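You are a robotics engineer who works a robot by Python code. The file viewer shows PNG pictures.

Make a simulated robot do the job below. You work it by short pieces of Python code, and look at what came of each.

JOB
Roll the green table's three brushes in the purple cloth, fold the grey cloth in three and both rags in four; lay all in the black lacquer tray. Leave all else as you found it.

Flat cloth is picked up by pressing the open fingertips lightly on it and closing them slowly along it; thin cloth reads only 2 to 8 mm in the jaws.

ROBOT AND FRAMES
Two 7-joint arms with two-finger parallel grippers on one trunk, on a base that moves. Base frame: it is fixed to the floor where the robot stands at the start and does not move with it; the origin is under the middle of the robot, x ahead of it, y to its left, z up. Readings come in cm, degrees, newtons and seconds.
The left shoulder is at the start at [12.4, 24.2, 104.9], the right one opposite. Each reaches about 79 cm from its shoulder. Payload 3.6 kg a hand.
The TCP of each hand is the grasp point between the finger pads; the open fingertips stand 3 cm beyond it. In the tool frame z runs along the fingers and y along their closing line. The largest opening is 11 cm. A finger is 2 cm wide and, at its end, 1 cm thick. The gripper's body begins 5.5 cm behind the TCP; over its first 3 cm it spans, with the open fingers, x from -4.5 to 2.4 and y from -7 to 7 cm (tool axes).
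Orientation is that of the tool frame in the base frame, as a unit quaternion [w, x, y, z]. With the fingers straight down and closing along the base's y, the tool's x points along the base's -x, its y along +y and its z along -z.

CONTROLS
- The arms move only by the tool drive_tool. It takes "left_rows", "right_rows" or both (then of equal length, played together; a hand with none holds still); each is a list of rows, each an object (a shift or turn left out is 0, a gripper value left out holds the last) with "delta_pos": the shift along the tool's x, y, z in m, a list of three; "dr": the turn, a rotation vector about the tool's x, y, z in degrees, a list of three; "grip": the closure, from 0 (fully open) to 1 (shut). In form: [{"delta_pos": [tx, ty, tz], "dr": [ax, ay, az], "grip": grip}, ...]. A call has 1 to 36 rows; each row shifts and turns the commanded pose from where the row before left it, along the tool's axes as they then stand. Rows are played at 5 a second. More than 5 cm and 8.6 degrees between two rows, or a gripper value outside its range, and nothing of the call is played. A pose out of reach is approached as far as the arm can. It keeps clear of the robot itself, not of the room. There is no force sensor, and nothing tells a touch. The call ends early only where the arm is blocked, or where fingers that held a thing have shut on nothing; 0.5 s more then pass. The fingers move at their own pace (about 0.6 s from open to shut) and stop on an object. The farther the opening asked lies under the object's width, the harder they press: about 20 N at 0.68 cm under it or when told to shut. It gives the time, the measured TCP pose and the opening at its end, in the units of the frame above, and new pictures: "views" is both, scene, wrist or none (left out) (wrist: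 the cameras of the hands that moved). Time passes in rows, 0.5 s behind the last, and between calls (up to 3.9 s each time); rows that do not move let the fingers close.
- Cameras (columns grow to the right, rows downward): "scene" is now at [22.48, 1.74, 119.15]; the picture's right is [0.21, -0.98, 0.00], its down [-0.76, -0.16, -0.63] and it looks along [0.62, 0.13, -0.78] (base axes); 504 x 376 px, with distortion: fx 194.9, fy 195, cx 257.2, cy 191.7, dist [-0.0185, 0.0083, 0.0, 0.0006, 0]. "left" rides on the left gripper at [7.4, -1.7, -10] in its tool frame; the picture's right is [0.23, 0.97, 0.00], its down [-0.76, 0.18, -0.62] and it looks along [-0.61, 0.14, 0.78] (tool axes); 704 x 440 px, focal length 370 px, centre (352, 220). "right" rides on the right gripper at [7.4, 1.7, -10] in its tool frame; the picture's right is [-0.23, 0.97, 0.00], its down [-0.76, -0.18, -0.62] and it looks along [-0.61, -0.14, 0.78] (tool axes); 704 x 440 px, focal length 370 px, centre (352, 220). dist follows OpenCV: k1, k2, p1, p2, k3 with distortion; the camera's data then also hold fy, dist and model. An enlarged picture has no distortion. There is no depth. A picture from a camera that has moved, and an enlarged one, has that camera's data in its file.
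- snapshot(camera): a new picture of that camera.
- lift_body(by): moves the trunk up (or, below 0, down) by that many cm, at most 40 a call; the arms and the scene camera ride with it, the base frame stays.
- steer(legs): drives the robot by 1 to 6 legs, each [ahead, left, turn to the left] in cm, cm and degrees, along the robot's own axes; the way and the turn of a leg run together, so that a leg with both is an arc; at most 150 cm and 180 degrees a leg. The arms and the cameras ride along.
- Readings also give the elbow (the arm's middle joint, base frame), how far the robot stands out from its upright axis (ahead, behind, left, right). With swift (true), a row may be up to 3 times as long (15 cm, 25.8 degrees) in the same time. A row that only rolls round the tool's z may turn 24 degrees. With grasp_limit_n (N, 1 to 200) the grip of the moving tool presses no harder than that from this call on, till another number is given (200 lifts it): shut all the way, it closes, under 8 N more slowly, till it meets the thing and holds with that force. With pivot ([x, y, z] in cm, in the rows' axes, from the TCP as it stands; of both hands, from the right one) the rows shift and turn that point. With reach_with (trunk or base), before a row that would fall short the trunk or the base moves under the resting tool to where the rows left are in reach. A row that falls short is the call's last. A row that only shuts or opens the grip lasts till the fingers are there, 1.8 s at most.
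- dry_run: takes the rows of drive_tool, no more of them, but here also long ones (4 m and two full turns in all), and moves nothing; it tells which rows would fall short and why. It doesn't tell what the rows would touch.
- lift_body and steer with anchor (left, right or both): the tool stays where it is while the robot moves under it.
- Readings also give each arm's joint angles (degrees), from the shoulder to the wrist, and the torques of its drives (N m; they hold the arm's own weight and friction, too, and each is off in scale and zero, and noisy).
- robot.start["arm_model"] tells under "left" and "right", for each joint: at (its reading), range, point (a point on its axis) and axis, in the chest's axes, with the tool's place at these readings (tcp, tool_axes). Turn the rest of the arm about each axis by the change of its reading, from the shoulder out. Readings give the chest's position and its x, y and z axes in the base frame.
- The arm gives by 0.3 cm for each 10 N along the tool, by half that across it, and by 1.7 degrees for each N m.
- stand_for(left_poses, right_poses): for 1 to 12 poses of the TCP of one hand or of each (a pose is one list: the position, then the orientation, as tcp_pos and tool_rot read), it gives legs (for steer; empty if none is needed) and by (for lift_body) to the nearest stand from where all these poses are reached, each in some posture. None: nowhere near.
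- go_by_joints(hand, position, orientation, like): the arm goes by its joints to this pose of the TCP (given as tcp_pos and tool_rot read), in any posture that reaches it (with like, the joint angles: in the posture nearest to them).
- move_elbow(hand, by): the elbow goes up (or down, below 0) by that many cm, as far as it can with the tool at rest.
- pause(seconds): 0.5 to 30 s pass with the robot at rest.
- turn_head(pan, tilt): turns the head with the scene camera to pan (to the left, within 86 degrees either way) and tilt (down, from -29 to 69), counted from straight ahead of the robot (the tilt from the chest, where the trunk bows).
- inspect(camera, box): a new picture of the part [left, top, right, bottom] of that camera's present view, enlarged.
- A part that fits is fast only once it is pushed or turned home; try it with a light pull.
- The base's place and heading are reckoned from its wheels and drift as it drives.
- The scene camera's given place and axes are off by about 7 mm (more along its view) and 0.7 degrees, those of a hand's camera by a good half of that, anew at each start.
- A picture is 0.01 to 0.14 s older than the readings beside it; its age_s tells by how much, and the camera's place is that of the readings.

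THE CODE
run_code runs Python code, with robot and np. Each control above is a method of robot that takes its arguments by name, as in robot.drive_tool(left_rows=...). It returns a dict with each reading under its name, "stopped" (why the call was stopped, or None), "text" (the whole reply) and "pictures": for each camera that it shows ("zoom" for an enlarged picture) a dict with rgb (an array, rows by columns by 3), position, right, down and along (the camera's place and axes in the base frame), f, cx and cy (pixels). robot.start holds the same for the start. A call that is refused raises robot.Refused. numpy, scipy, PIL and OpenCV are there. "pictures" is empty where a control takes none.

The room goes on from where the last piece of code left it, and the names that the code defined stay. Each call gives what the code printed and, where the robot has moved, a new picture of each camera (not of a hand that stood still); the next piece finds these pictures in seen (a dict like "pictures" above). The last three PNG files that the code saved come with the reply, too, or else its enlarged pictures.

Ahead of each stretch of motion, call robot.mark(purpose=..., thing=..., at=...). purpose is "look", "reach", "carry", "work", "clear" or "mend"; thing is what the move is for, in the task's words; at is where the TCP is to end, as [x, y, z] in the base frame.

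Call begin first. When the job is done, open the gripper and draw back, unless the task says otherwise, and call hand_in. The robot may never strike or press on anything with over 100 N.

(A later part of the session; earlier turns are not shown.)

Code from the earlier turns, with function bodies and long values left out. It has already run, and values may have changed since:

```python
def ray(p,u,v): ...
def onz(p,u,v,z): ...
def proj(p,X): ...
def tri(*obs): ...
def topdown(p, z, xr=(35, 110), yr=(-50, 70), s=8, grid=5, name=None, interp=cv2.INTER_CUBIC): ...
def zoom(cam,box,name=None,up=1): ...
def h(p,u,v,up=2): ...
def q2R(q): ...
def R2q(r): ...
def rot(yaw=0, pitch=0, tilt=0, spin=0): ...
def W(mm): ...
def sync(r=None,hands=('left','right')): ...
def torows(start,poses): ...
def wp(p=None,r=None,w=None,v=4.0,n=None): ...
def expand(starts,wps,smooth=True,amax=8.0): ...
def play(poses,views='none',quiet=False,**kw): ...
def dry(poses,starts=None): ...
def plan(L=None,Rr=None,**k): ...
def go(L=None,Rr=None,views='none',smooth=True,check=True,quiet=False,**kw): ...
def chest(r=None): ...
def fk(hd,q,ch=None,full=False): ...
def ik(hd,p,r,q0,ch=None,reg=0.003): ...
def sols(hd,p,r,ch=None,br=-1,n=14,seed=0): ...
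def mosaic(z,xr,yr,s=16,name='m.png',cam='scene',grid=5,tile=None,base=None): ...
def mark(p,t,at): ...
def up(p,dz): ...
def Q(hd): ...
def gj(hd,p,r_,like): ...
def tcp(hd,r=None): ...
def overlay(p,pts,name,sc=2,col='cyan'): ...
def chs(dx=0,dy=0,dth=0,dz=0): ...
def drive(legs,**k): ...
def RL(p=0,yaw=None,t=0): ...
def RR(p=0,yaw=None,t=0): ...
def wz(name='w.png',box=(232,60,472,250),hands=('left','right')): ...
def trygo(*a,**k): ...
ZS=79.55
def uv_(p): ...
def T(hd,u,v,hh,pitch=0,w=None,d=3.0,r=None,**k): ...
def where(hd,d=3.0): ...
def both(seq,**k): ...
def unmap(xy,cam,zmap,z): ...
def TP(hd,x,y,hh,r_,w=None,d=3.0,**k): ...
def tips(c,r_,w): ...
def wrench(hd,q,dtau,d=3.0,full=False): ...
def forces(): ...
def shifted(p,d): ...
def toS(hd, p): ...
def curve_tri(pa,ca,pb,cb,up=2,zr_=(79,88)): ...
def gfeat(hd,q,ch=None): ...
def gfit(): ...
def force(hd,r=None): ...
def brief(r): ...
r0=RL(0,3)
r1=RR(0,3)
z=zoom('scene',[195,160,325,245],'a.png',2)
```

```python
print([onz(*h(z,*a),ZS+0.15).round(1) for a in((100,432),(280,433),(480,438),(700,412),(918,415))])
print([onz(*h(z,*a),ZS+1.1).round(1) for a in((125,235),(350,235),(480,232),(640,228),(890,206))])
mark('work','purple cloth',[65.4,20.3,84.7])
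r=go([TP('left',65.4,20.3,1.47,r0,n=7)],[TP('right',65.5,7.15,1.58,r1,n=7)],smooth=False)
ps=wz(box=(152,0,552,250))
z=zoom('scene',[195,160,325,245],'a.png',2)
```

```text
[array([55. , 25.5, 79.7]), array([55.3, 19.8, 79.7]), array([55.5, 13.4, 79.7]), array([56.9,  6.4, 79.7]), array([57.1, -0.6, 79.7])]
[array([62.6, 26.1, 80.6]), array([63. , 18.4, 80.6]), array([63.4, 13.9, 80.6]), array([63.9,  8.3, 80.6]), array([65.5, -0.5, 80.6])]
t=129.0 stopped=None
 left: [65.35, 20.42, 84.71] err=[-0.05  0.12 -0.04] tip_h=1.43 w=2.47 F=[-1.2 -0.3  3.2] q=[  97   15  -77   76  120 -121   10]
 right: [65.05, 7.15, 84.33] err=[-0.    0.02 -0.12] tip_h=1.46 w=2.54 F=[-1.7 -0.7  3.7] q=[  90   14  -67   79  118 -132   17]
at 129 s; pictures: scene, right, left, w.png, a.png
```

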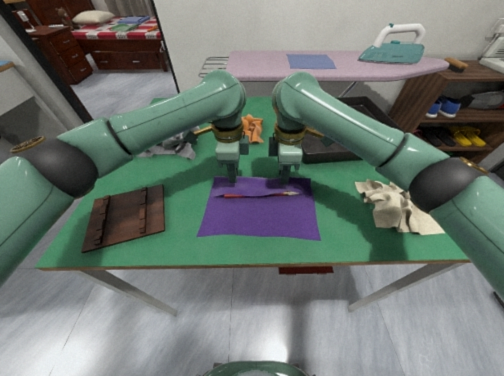

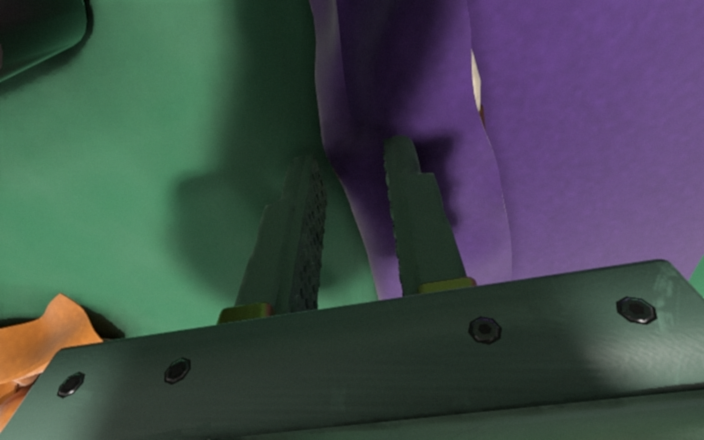

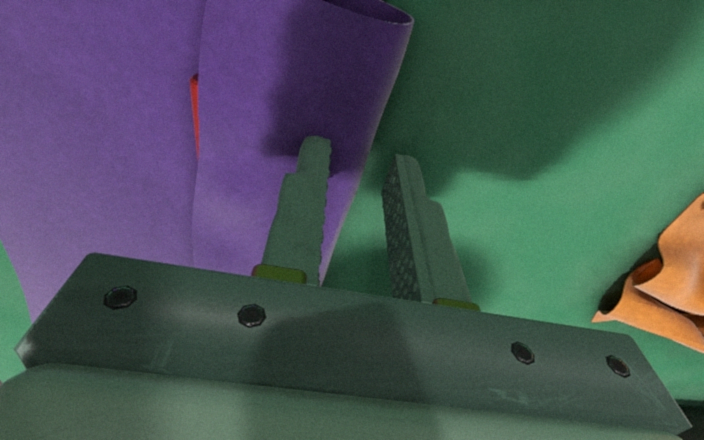

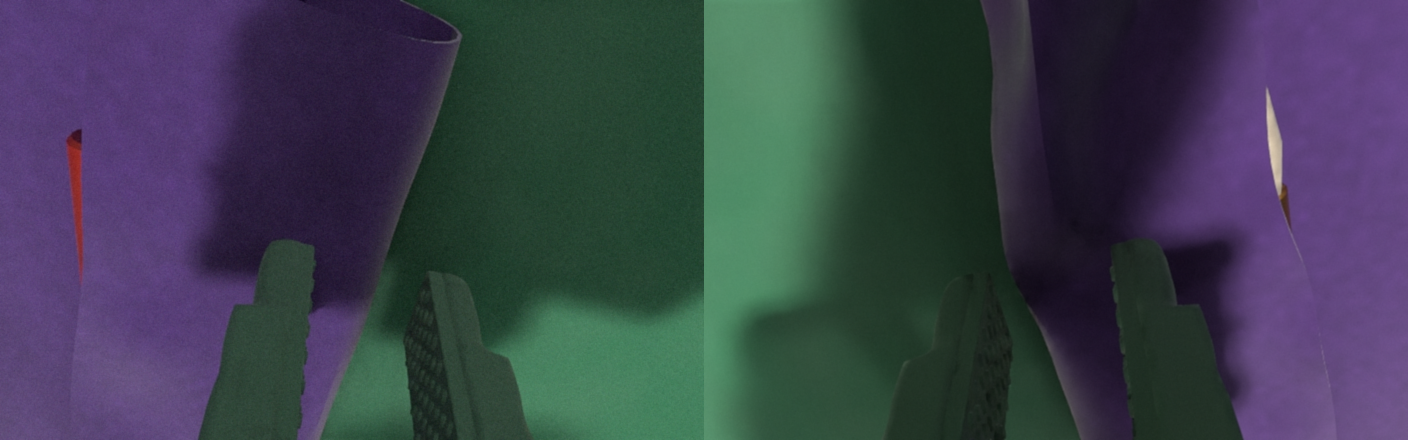

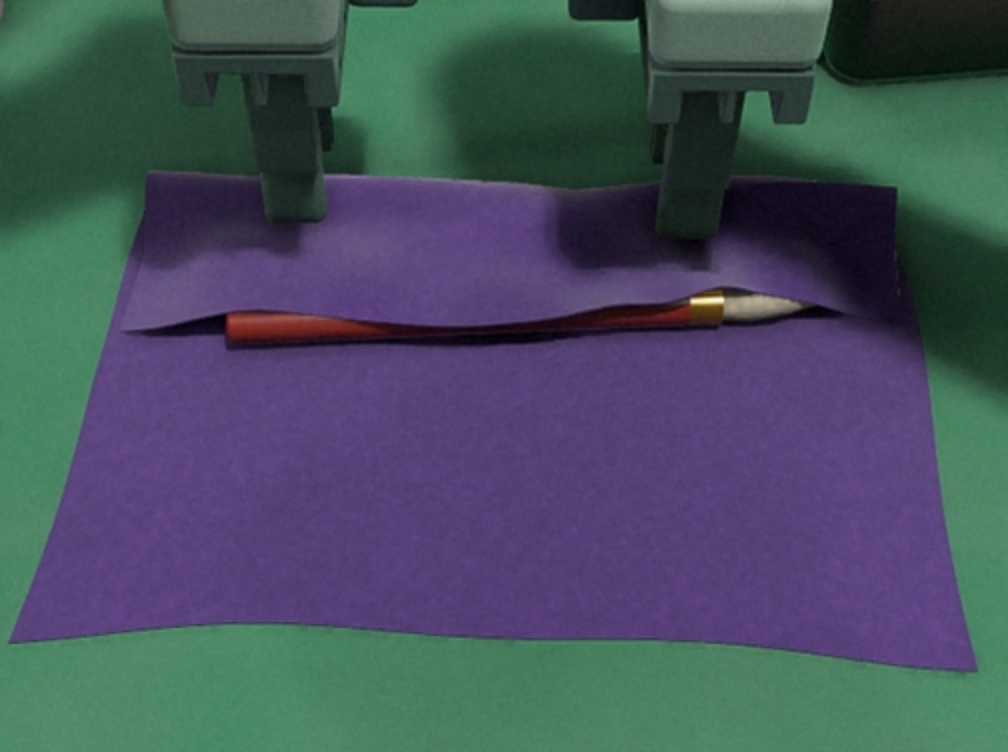

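```python
print([onz(*h(z,*a),ZS+0.75).round(1) for a in((230,328),(330,325),(705,307),(800,303))])
print([onz(*h(z,*a),ZS+1.4).round(1) for a in((250,310),(470,325),(690,296))])
mark('work','purple cloth',[61,20.1,84.7])
r=go([TP('left',65.0,20.3,1.95,r0,n=1),TP('left',64.3,20.3,1.9,r0,0.4,n=2),TP('left',64.2,20.3,1.42,r0,n=2),TP('left',60.7,20.1,1.38,r0,n=6),TP('left',60.7,20.1,3.0,r0,6.0,n=4)],
     [TP('right',65.3,7.15,2.1,r1,n=1),TP('right',64.8,7.15,2.05,r1,0.4,n=2),TP('right',64.7,7.15,1.55,r1,n=2),TP('right',61.2,6.95,1.52,r1,n=6),TP('right',61.6,6.95,3.1,r1,6.0,n=4)],smooth=False) if False else None
r=go([TP('left',65.0,20.3,1.95,r0,n=1),TP('left',64.3,20.3,1.9,r0,0.4,n=2),TP('left',64.2,20.3,1.42,r0,n=2),TP('left',60.7,20.1,1.38,r0,n=6),TP('left',60.7,20.1,2.4,r0,n=1),TP('left',61.0,20.1,3.0,r0,6.0,n=3)],
     [TP('right',65.3,7.15,2.1,r1,n=1),TP('right',64.8,7.15,2.05,r1,0.4,n=2),TP('right',64.7,7.15,1.55,r1,n=2),TP('right',61.2,6.95,1.52,r1,n=6),TP('right',61.2,6.95,2.5,r1,n=1),TP('right',61.8,6.95,3.1,r1,6.0,n=3)],smooth=False)
ps=wz(box=(152,0,552,250))
z=zoom('scene',[195,160,325,245],'a.png',2)
```

```text
[array([59. , 21.9, 80.3]), array([59.3, 18.6, 80.3]), array([60.8,  6.1, 80.3]), array([61.1,  2.9, 80.3])]
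[array([59.3, 21.2, 81. ]), array([59.1, 13.9, 81. ]), array([60.7,  6.7, 81. ])]
t=132.4 stopped=None
 left: [61.01, 20.13, 86.13] err=[ 0.01  0.03 -0.15] tip_h=2.85 w=6.04 F=[-0.1  0.2 -0.6] q=[  99   20  -78   90  124 -122   20]
 right: [61.44, 6.97, 85.73] err=[ 0.09  0.04 -0.24] tip_h=2.86 w=5.98 F=[-1.  -1.1  0.7] q=[  93   19  -71   90  124 -131   25]
at 132 s; pictures: scene, right, left, w.png, a.png
```

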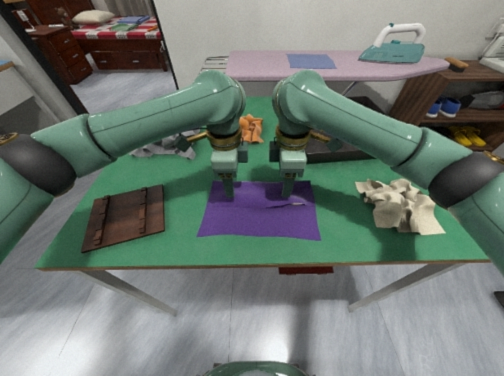

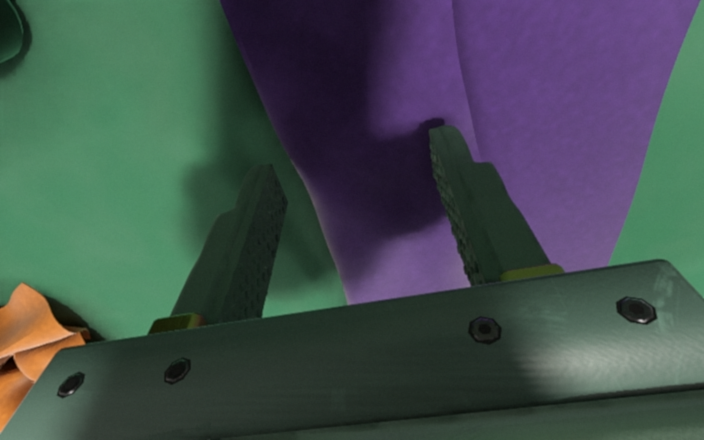

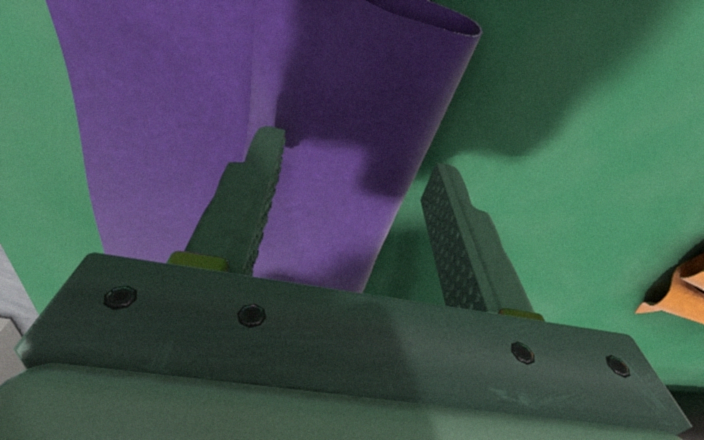

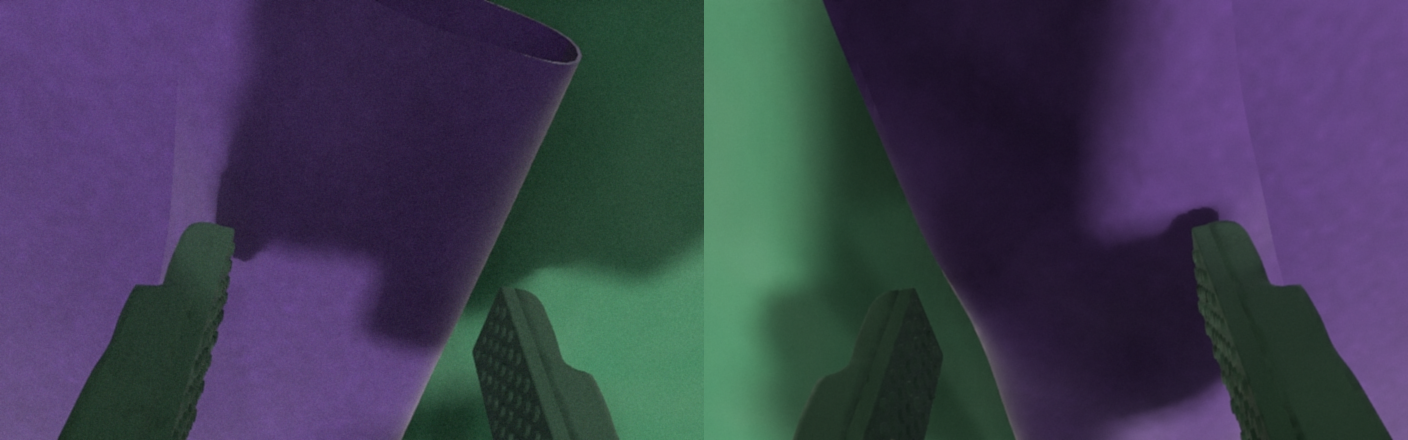

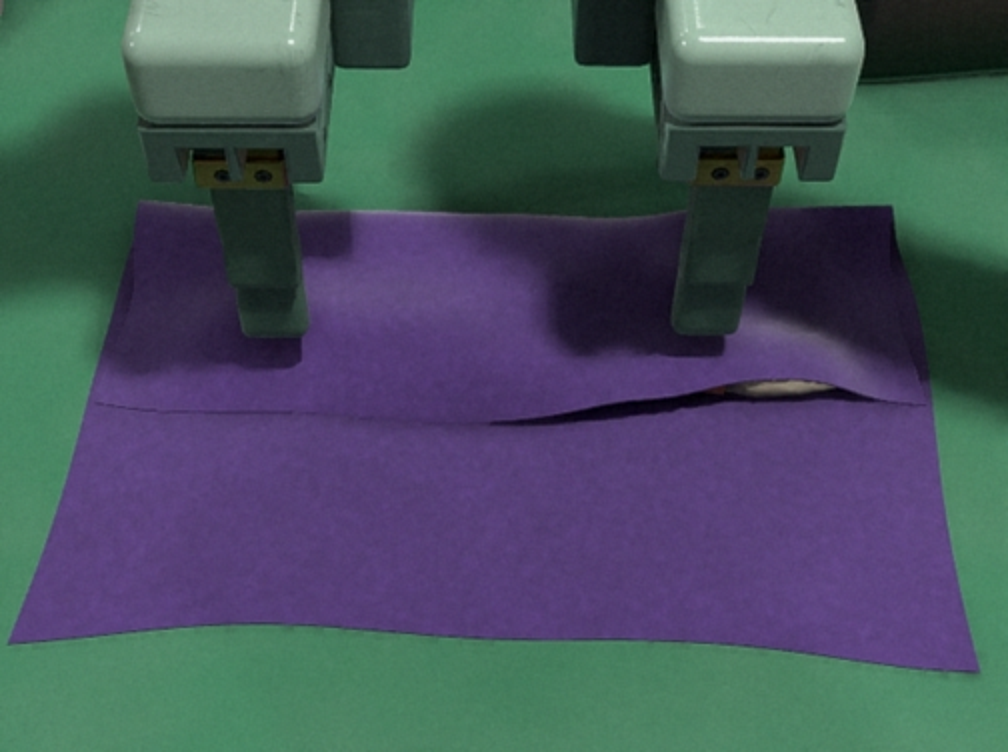

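```python
print('edge',[onz(*h(z,*a),ZS+hh).round(1) for a,hh in(((100,404),.2),((270,411),.2),((480,424),.2),((700,389),1.1),((780,379),1.3),((925,405),.2))])
print('head',onz(*h(z,785,394),ZS+0.2))
print('rear',[onz(*h(z,*a),ZS+1.1).round(1) for a in((140,203),(330,210),(480,213),(600,217),(690,210),(890,206))])
print('L rear',[onz(toS('left',ps[0]),*a,ZS+0.8).round(1) for a in((578,60),(470,280),(405,430))],'edge',[onz(toS('left',ps[0]),*a,ZS+0.2).round(1) for a in((177,100),(167,280))])
print('R rear',[onz(toS('right',ps[1]),*a,ZS+0.8).round(1) for a in((122,5),(245,275),(312,430))],'edge',[onz(toS('right',ps[1]),*a,ZS+1.1).round(1) for a in((537,100),(575,280))])
```

```text
edge [array([56.1, 25.7, 79.8]), array([56.1, 20.2, 79.8]), array([56. , 13.4, 79.8]), array([57.1,  6.5, 80.6]), array([57.5,  4. , 80.8]), array([57.5, -0.8, 79.8])]
head [57.72  3.63 79.75]
rear [array([64.1, 25.9, 80.6]), array([64.2, 19.2, 80.6]), array([64.3, 13.9, 80.6]), array([64.4,  9.7, 80.6]), array([64.9,  6.6, 80.6]), array([65.5, -0.5, 80.6])]
L rear [array([64.6, 25.5, 80.4]), array([64.4, 19.8, 80.4]), array([64.5, 14.1, 80.4])] edge [array([56.2, 22.1, 79.8]), array([56.4, 17.2, 79.8])]
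R rear [array([65.7,  0.9, 80.4]), array([64.9,  7.3, 80.4]), array([64.4, 13. , 80.4])] edge [array([57.4,  4.2, 80.6]), array([56.5,  8.8, 80.6])]
at 132 s; pictures: none, as the robot has not moved
```

```python
mark('work','purple cloth',[62.5,19.8,83.9])
r=trygo([TP('left',60.5,19.8,2.2,r0,8.8,n=2),TP('left',60.5,19.8,0.6,r0,n=2),TP('left',62.4,19.9,0.6,r0,4.6,n=8)],
        [TP('right',61.05,6.9,2.3,r1,8.7,n=2),TP('right',61.05,6.9,0.7,r1,n=2),TP('right',62.8,7.0,0.7,r1,4.6,n=8)],smooth=False)
ps=wz(box=(152,0,552,250))
z=zoom('scene',[195,160,325,245],'a.png',2)
```

```text
t=135.1 stopped=None
 left: [62.45, 20.02, 83.73] err=[ 0.05  0.12 -0.15] tip_h=0.45 w=4.36 F=[-0.5  0.3 -0.2] q=[  96   18  -78   85  120 -121   16]
 right: [62.38, 6.94, 83.33] err=[ 0.03 -0.04 -0.24] tip_h=0.46 w=4.47 F=[-1.2 -0.6 -0.3] q=[  89   18  -69   88  119 -131   22]
at 135 s; pictures: scene, right, left, w.png, a.png
```

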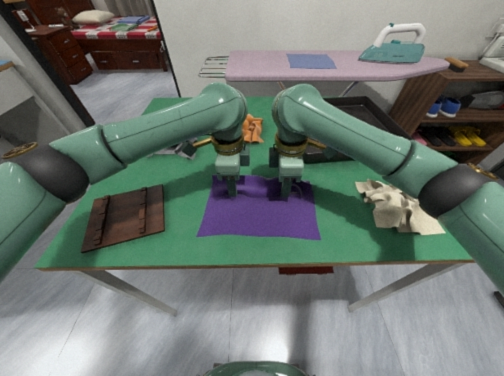

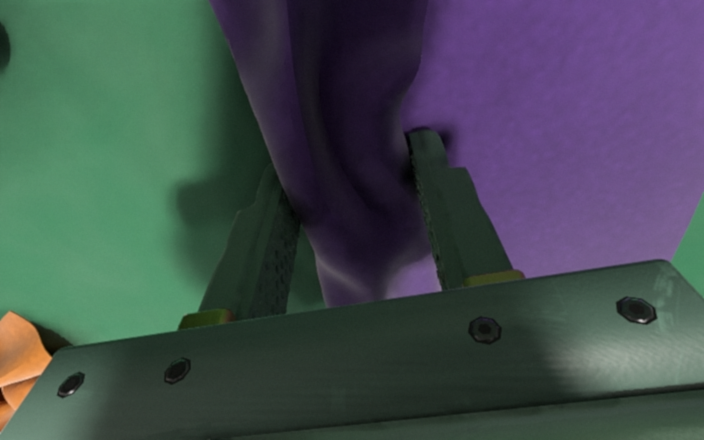

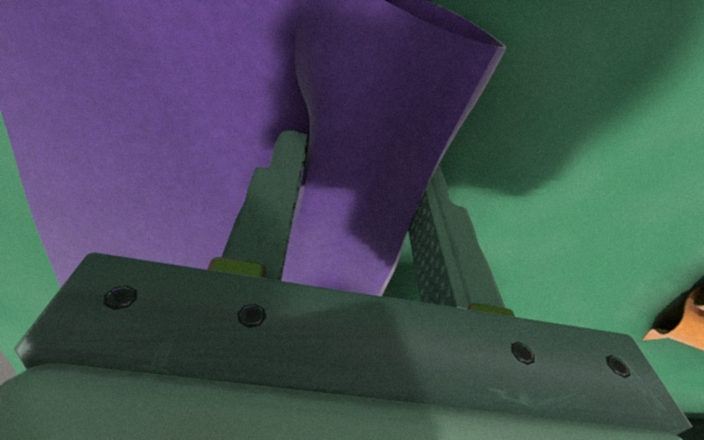

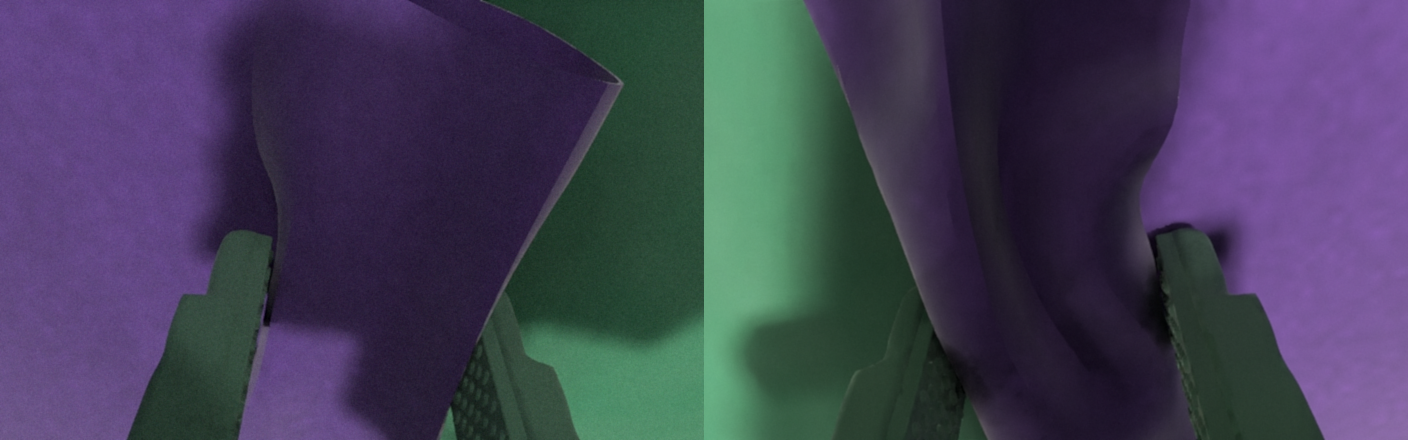

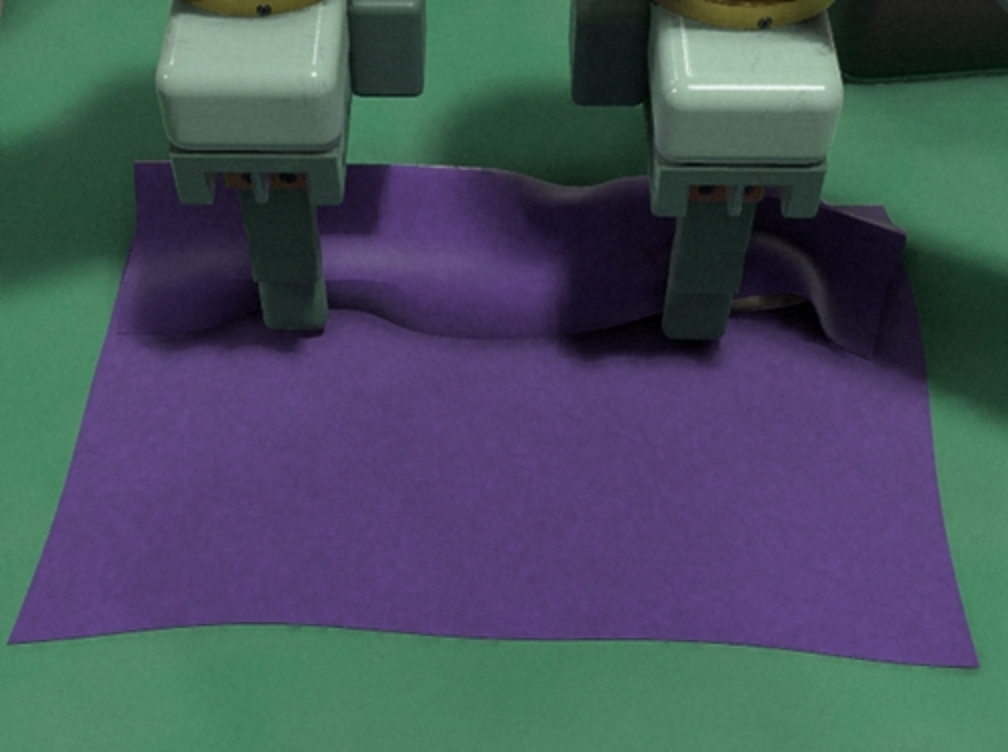

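```python
mark('work','purple cloth',[58,19.8,85.2])
r=trygo([TP('left',62.3,19.9,1.3,r0,5.1,n=1),TP('left',62.2,19.9,2.0,r0,n=1),TP('left',57.8,19.8,1.95,r0,n=6),TP('left',58.5,19.8,3.4,r0,n=1),TP('left',62.0,19.9,3.6,r0,n=2)],
        [TP('right',62.7,7.0,1.4,r1,5.1,n=1),TP('right',62.6,7.0,2.15,r1,n=1),TP('right',58.2,6.9,2.1,r1,n=6),TP('right',58.9,6.9,3.5,r1,n=1),TP('right',62.4,7.0,3.7,r1,n=2)],smooth=False)
ps=wz(box=(152,0,552,250))
z=zoom('scene',[195,160,325,245],'a.png',2)
```

```text
t=137.8 stopped=None
 left: [61.99, 20.0, 86.67] err=[-0.01  0.1  -0.21] tip_h=3.39 w=5.15 F=[-0.3 -0.1  0.9] q=[  99   18  -78   86  124 -123   19]
 right: [61.98, 6.94, 86.27] err=[ 0.03 -0.04 -0.3 ] tip_h=3.40 w=5.07 F=[-0.8 -0.7  0.5] q=[  93   18  -70   89  124 -133   25]
at 138 s; pictures: scene, right, left, w.png, a.png
```

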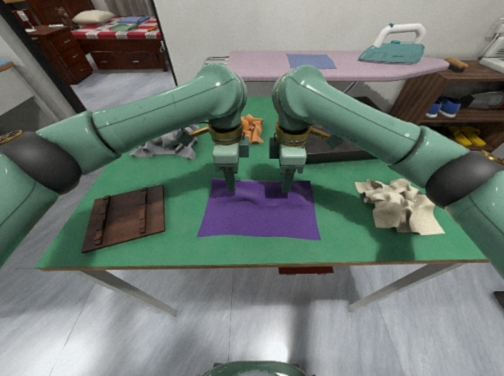

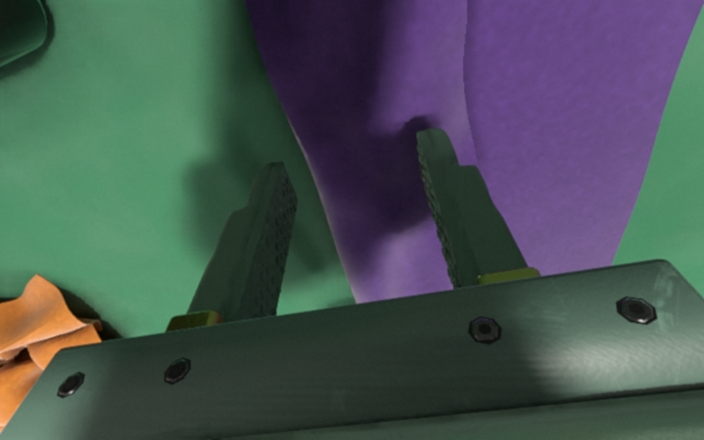

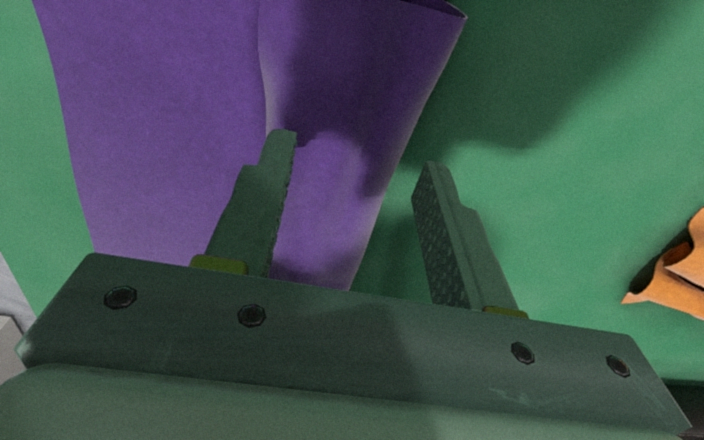

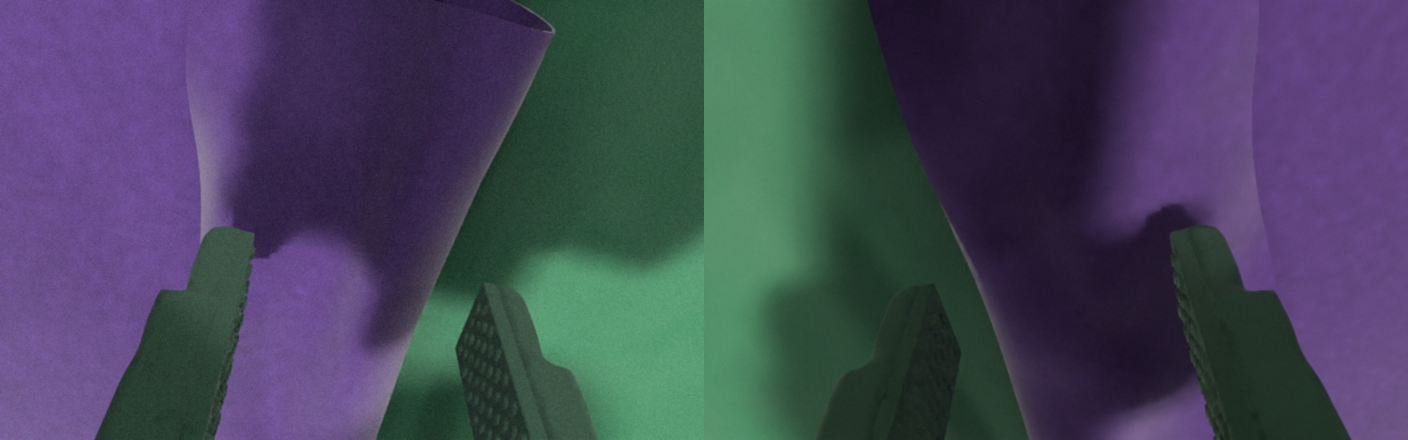

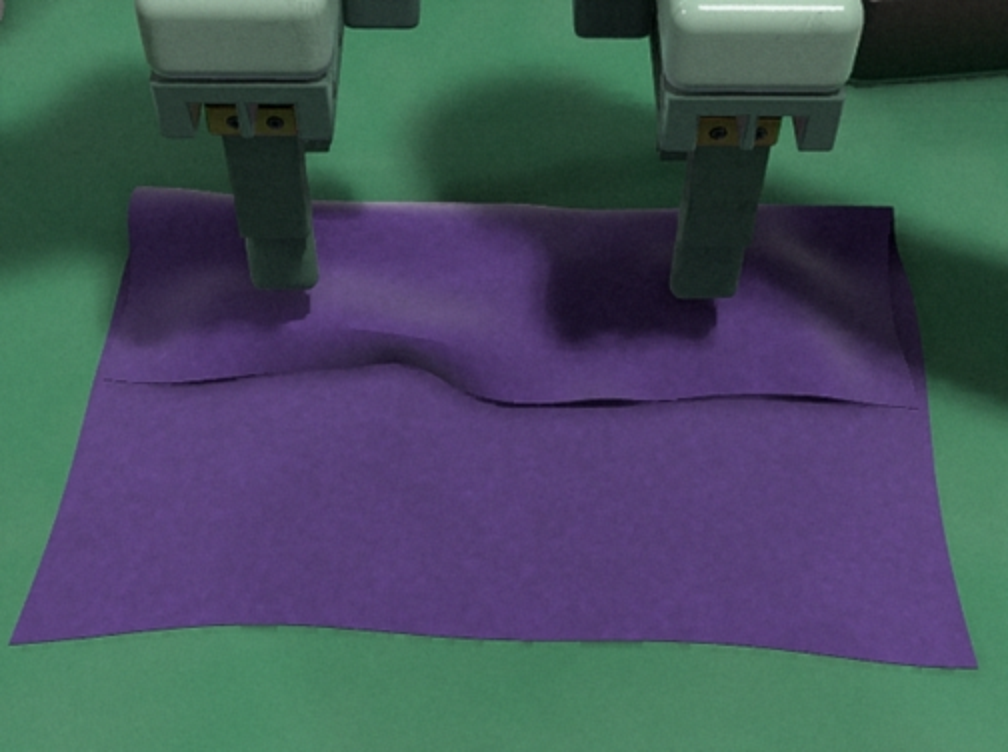

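```python
mark('work','purple cloth',[62.3,19.9,83.8])
r=trygo([TP('left',61.85,19.8,2.6,r0,6.1,n=1),TP('left',61.85,19.8,0.62,r0,n=4)],
        [TP('right',62.15,7.0,2.7,r1,6.1,n=1),TP('right',62.15,7.0,0.75,r1,n=4)],smooth=False)
if max(force('left')[2],force('right')[2])<4:
    r=trygo([TP('left',62.5,19.9,0.62,r0,4.4,n=4),TP('left',62.5,19.9,0.63,r0,3.4,n=3)],[TP('right',62.8,7.0,0.75,r1,4.4,n=4),TP('right',62.8,7.0,0.76,r1,3.4,n=3)],smooth=False)
ps=wz(box=(152,0,552,250))
z=zoom('scene',[195,160,325,245],'a.png',2)
```

```text
t=139.0 stopped=None
 left: [61.89, 19.89, 83.72] err=[ 0.04  0.09 -0.18] tip_h=0.44 w=6.15 F=[-0.6  0.6 -0.1] q=[  95   18  -78   86  120 -121   17]
 right: [61.72, 6.94, 83.38] err=[ 0.02 -0.04 -0.24] tip_h=0.51 w=6.08 F=[-0.5  0.3  1.6] q=[  89   18  -70   89  119 -130   23]
t=141.8 stopped=None
 left: [62.52, 20.01, 83.71] err=[ 0.02  0.11 -0.2 ] tip_h=0.43 w=3.9 F=[-0.7 -0.2  0.1] q=[  95   18  -77   84  119 -121   16]
 right: [62.41, 6.95, 83.37] err=[ 0.06 -0.03 -0.26] tip_h=0.50 w=3.93 F=[1.1 0.5 1.9] q=[  89   18  -69   87  119 -130   22]
at 142 s; pictures: scene, right, left, w.png, a.png
```

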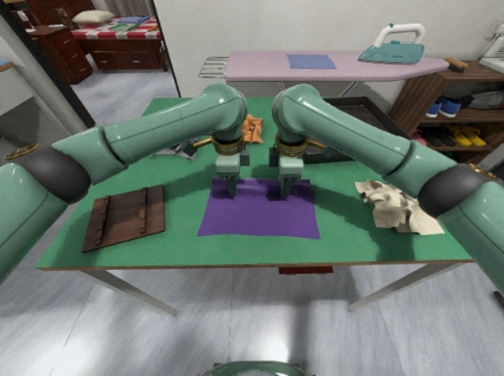

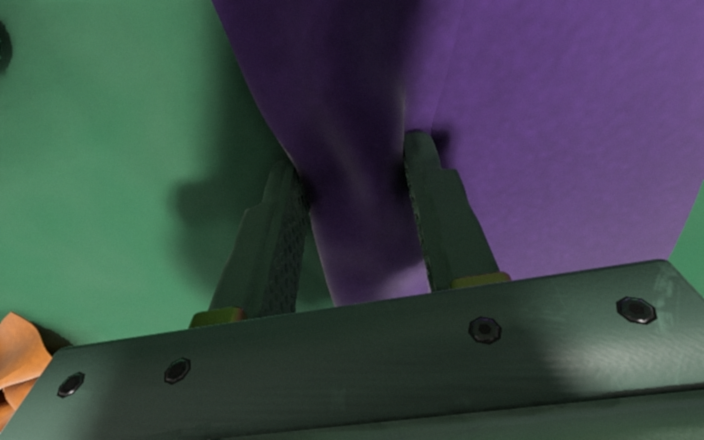

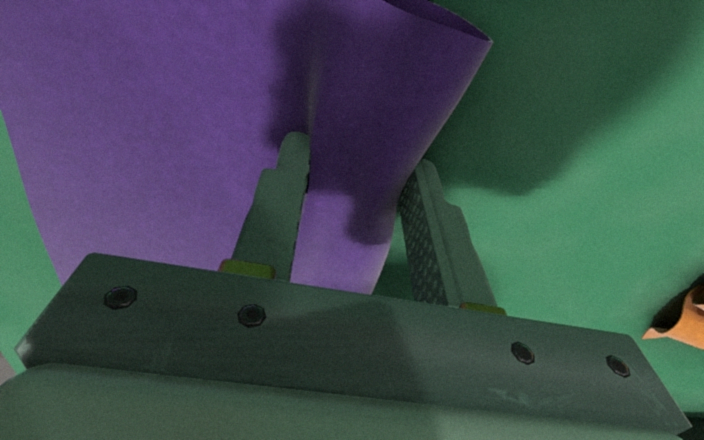

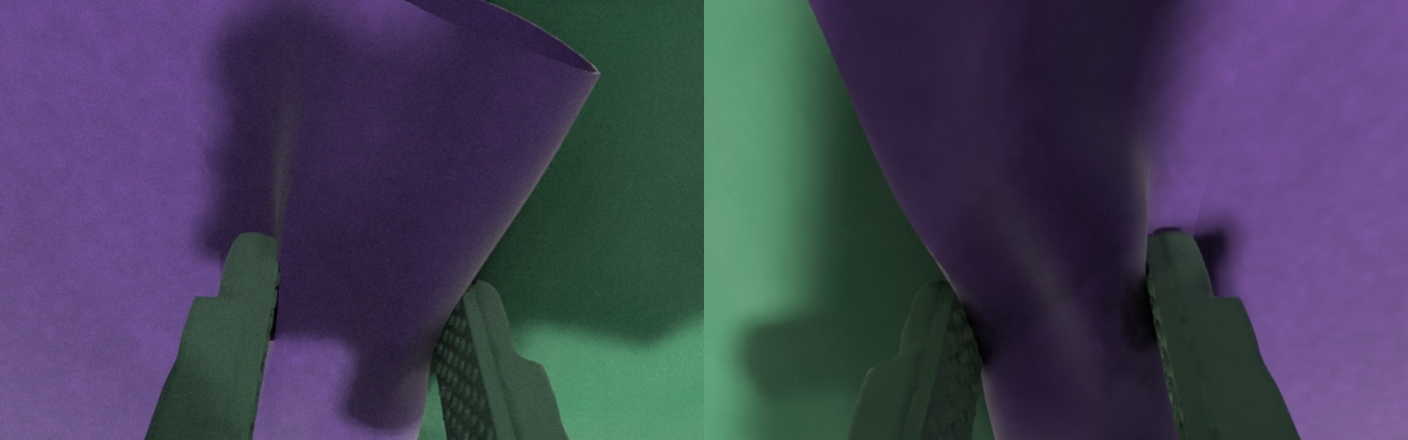

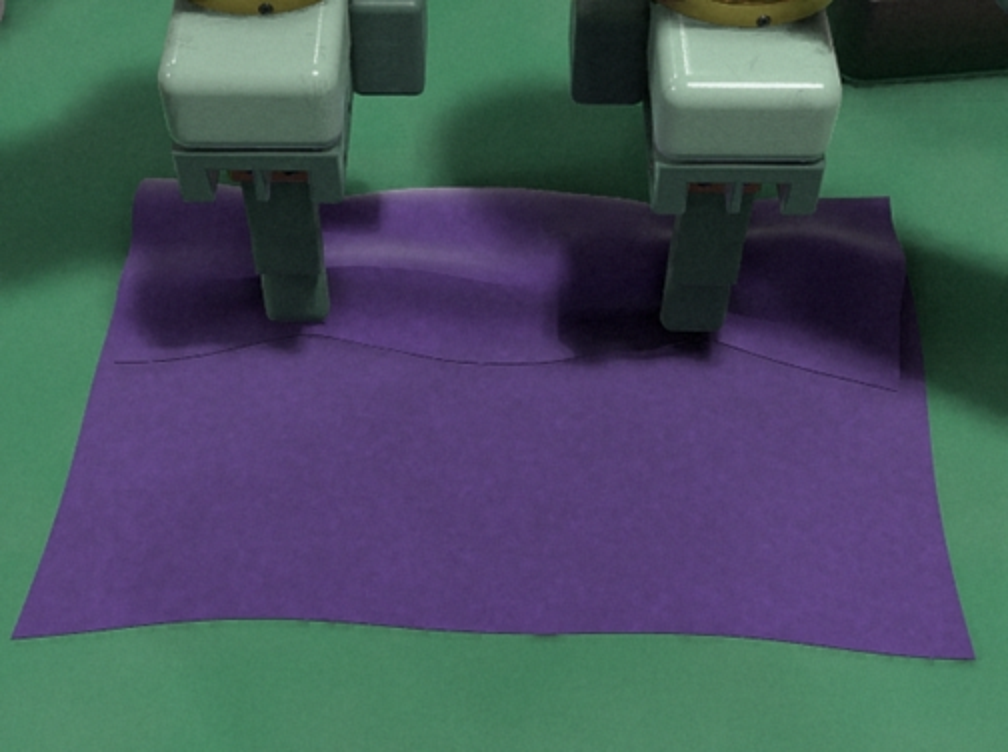

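```python
YL,YR=19.9,7.0
def Fp(hd,fx,fh,th,wd,w=None,n=None):
    a=np.radians(th);dx=0 if hd=='left' else 0.3
    r_=(RL if hd=='left' else RR)(th,3);y0=YL if hd=='left' else YR
    x=fx+dx+wd/2*np.cos(a)
    return TP(hd,x,y0+(x-62.5)*0.05,fh+wd/2*np.sin(a)+(0.2 if hd=='left' else 0.28),r_,w,n=n)
def bothF(seq,**k): return trygo([Fp('left',*s) for s in seq],[Fp('right',*s) for s in seq],**k)
mark('work','purple cloth',[58,19.7,87.3])
r=bothF([(60.5,2.2,15,3.9,None,3),(60.0,3.6,35,3.9,None,3),(59.3,3.8,55,3.9,None,3)])
ps=wz(box=(152,0,552,250))
z=zoom('scene',[195,160,325,245],'a.png',2)
```

```text
t=144.2 stopped=None
 left: [57.94, 19.83, 87.3] err=[-0.02  0.16 -0.3 ] tip_h=5.31 w=3.89 F=[-2.8  2.9 -1.1] q=[  91   26  -90  129   66 -129   51]
 right: [57.91, 6.71, 87.04] err=[ 0.09 -0.05 -0.23] tip_h=5.46 w=3.89 F=[ 1.2 -0.8  1. ] q=[  81   26  -81  131   64 -135   46]
at 144 s; pictures: scene, right, left, w.png, a.png
```

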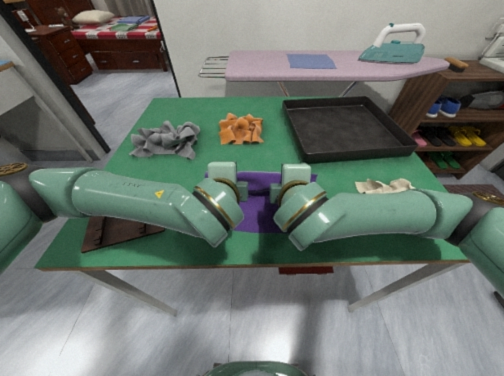

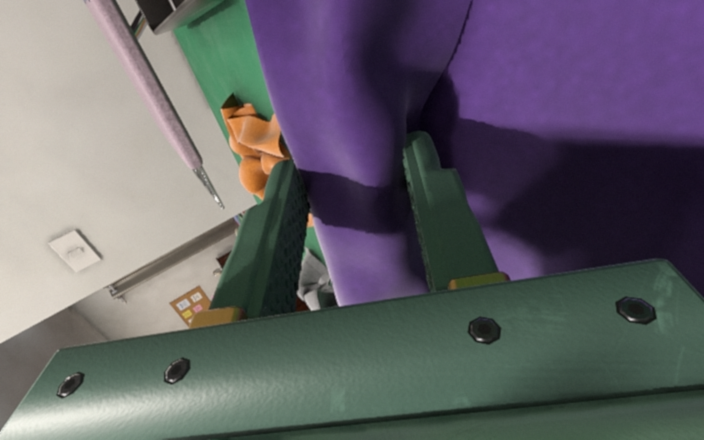

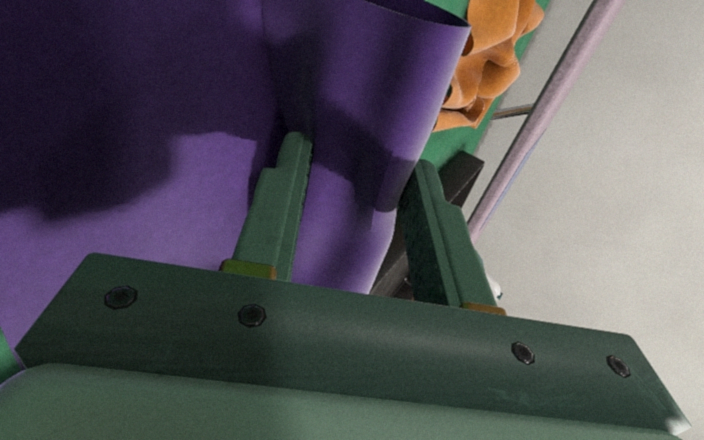

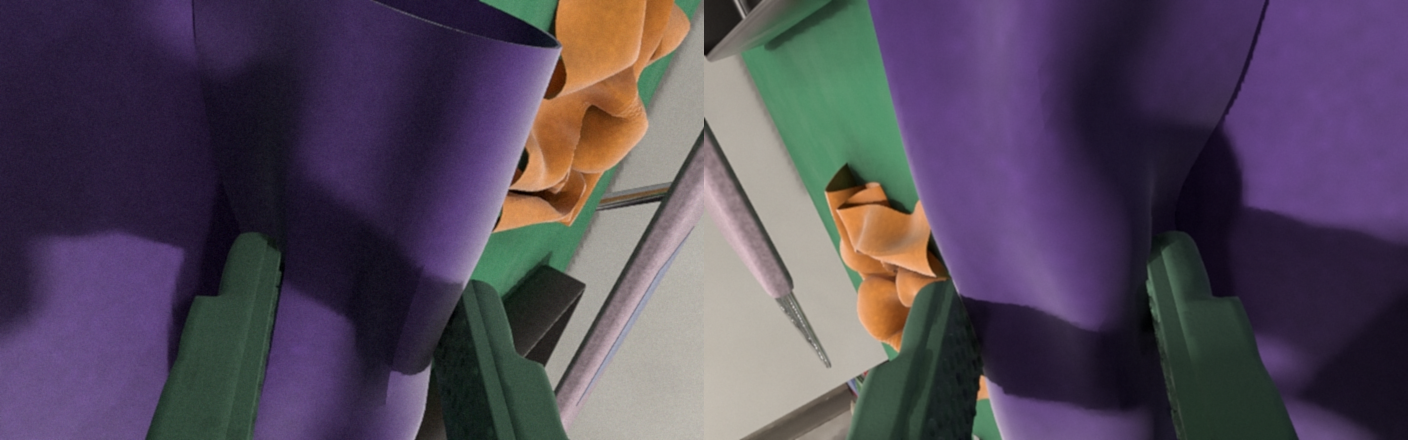

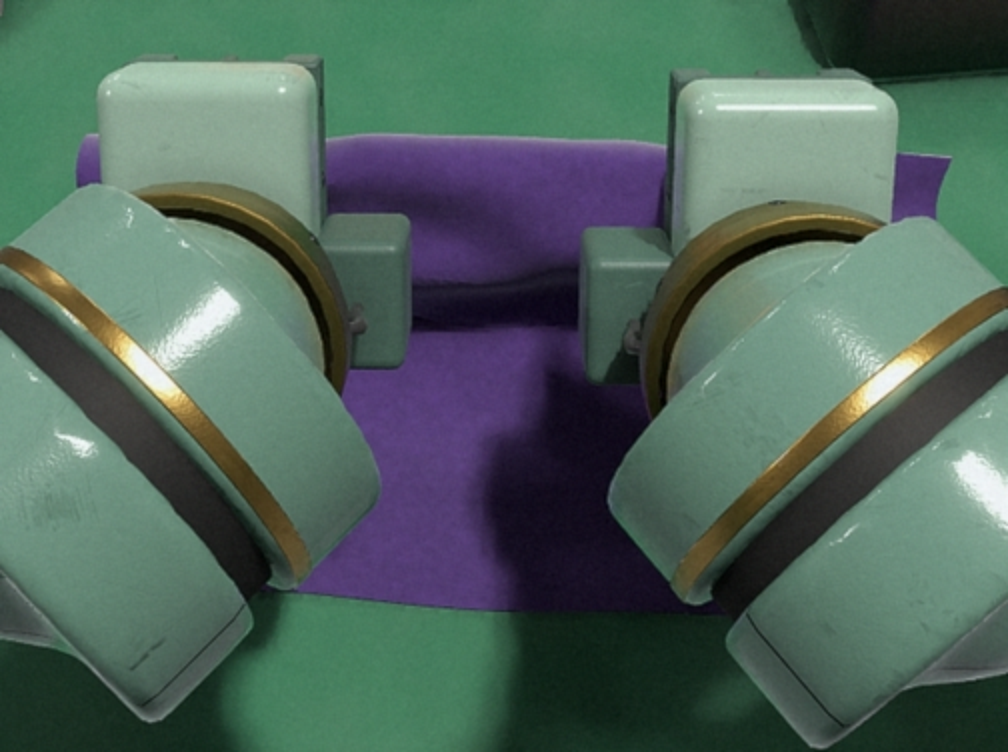

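```python
mark('work','purple cloth',[57.5,19.7,84.8])
r=bothF([(58.0,2.5,58,3.9,None,3),(56.9,1.25,58,3.9,None,3),(59.0,1.1,62,3.9,None,4)])
ps=wz(box=(152,0,552,250))
z=zoom('scene',[195,160,325,245],'a.png',2)
```

```text
t=146.7 stopped=None
 left: [57.25, 19.76, 84.48] err=[-0.02  0.13 -0.23] tip_h=2.80 w=3.89 F=[-0.2  0.4 -1.8] q=[  88   25  -97  129   52 -129   54]
 right: [57.14, 6.66, 84.19] err=[ 0.02 -0.06 -0.19] tip_h=2.92 w=3.89 F=[-0.3  0.9  2.3] q=[  78   26  -90  131   48 -132   49]
at 147 s; pictures: scene, right, left, w.png, a.png
```

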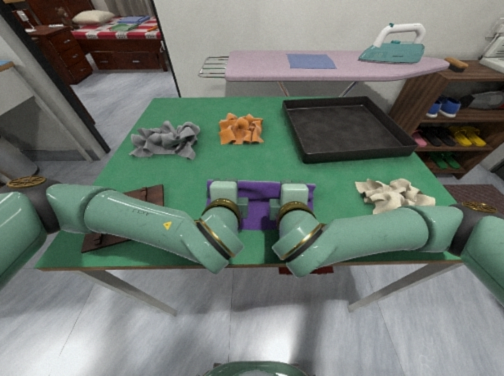

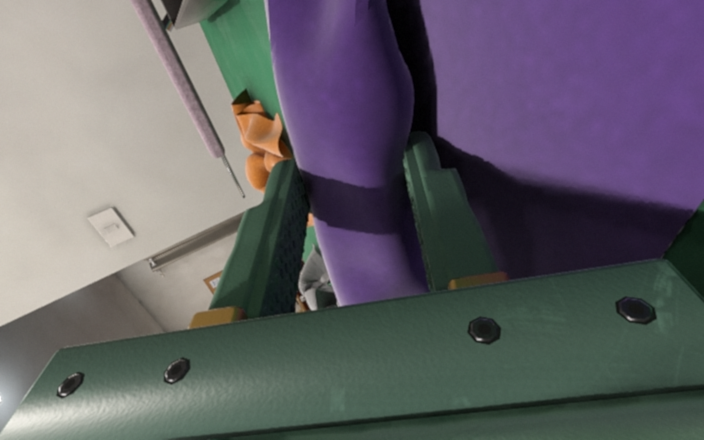

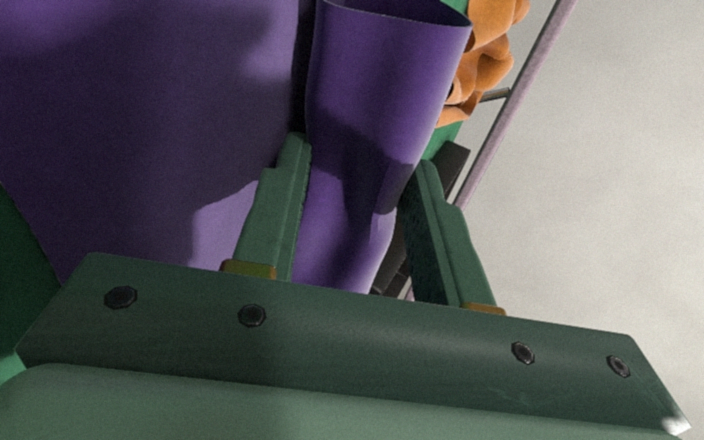

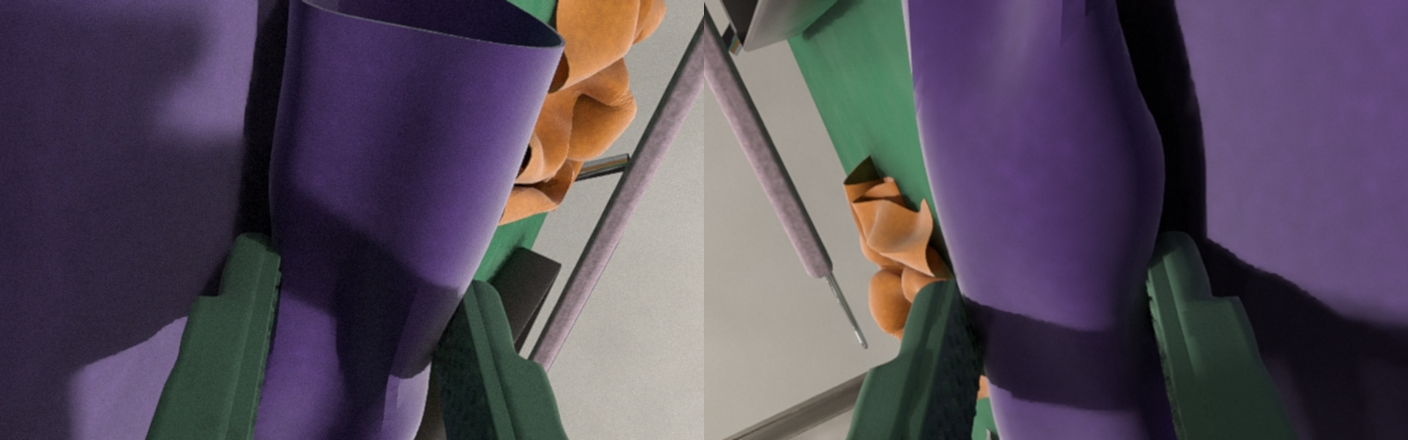

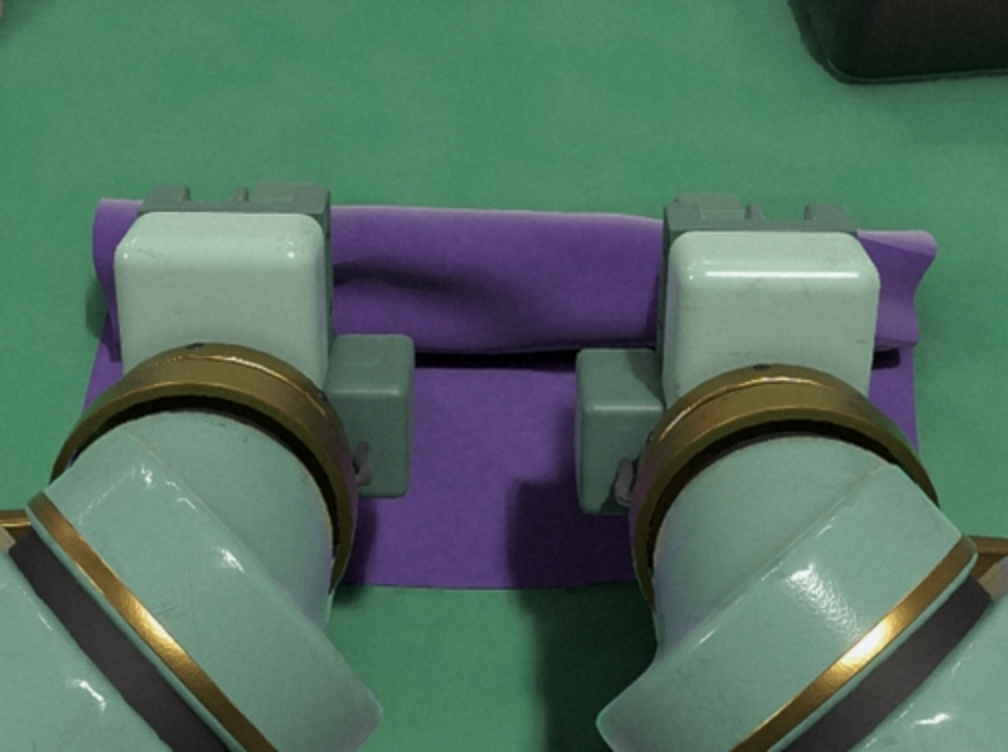

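```python
def dirs(th): a=np.radians(th);return np.array([np.sin(a),-np.cos(a)]),np.array([np.cos(a),np.sin(a)])  # finger dir, closing dir (x,h)
def TR(c,y,th,w=None,**k): return TP('right',c[0],y,c[1]+0.27,RR(th,3),w,**k)
def TL(c,y,th,w=None,**k): return TP('left',c[0],y,c[1]+0.2,RL(th,3),w,**k)
fd,cd=dirs(62)
cR=np.array([59.3,1.1])+1.95*cd
blk=np.array([59.2,1.1])+1.95*cd-0.3*fd
fd2,cd2=dirs(-28)
g=blk+0.45*fd2
seq=[TR(cR+0.3*cd,6.85,62,4.9,n=2),TR(cR+0.3*cd-2.2*fd,6.85,62,n=2),TR([58.2,7.3],8.5,25,n=5),TR(g-5.0*fd2,11.5,-28,4.6,n=7)]
ps_=plan(None,seq+[TR(g,11.5,-28,n=4)]);print(dry(ps_))
mark('work','purple cloth',[61,11.5,85.3])
r=go(None,seq,views='wrist')
ps=wz(box=(152,0,552,250))
z=zoom('scene',[195,160,325,245],'a.png',2)
```

```text
every row is in reach
t=150.3 stopped=None
 left: [57.29, 19.74, 84.48] err=[ 0.02  0.11 -0.23] tip_h=2.80 w=3.89 F=[-1.2  0.2  0.2] q=[  88   25  -97  129   52 -129   54]
 right: [63.02, 11.44, 89.4] err=[ 0.08 -0.11 -0.37] tip_h=6.87 w=4.59 F=[ 0.2 -0.   0.8] q=[ 104   -2  -79   44  164 -152   23]
at 150 s; pictures: scene, right, w.png, a.png
```

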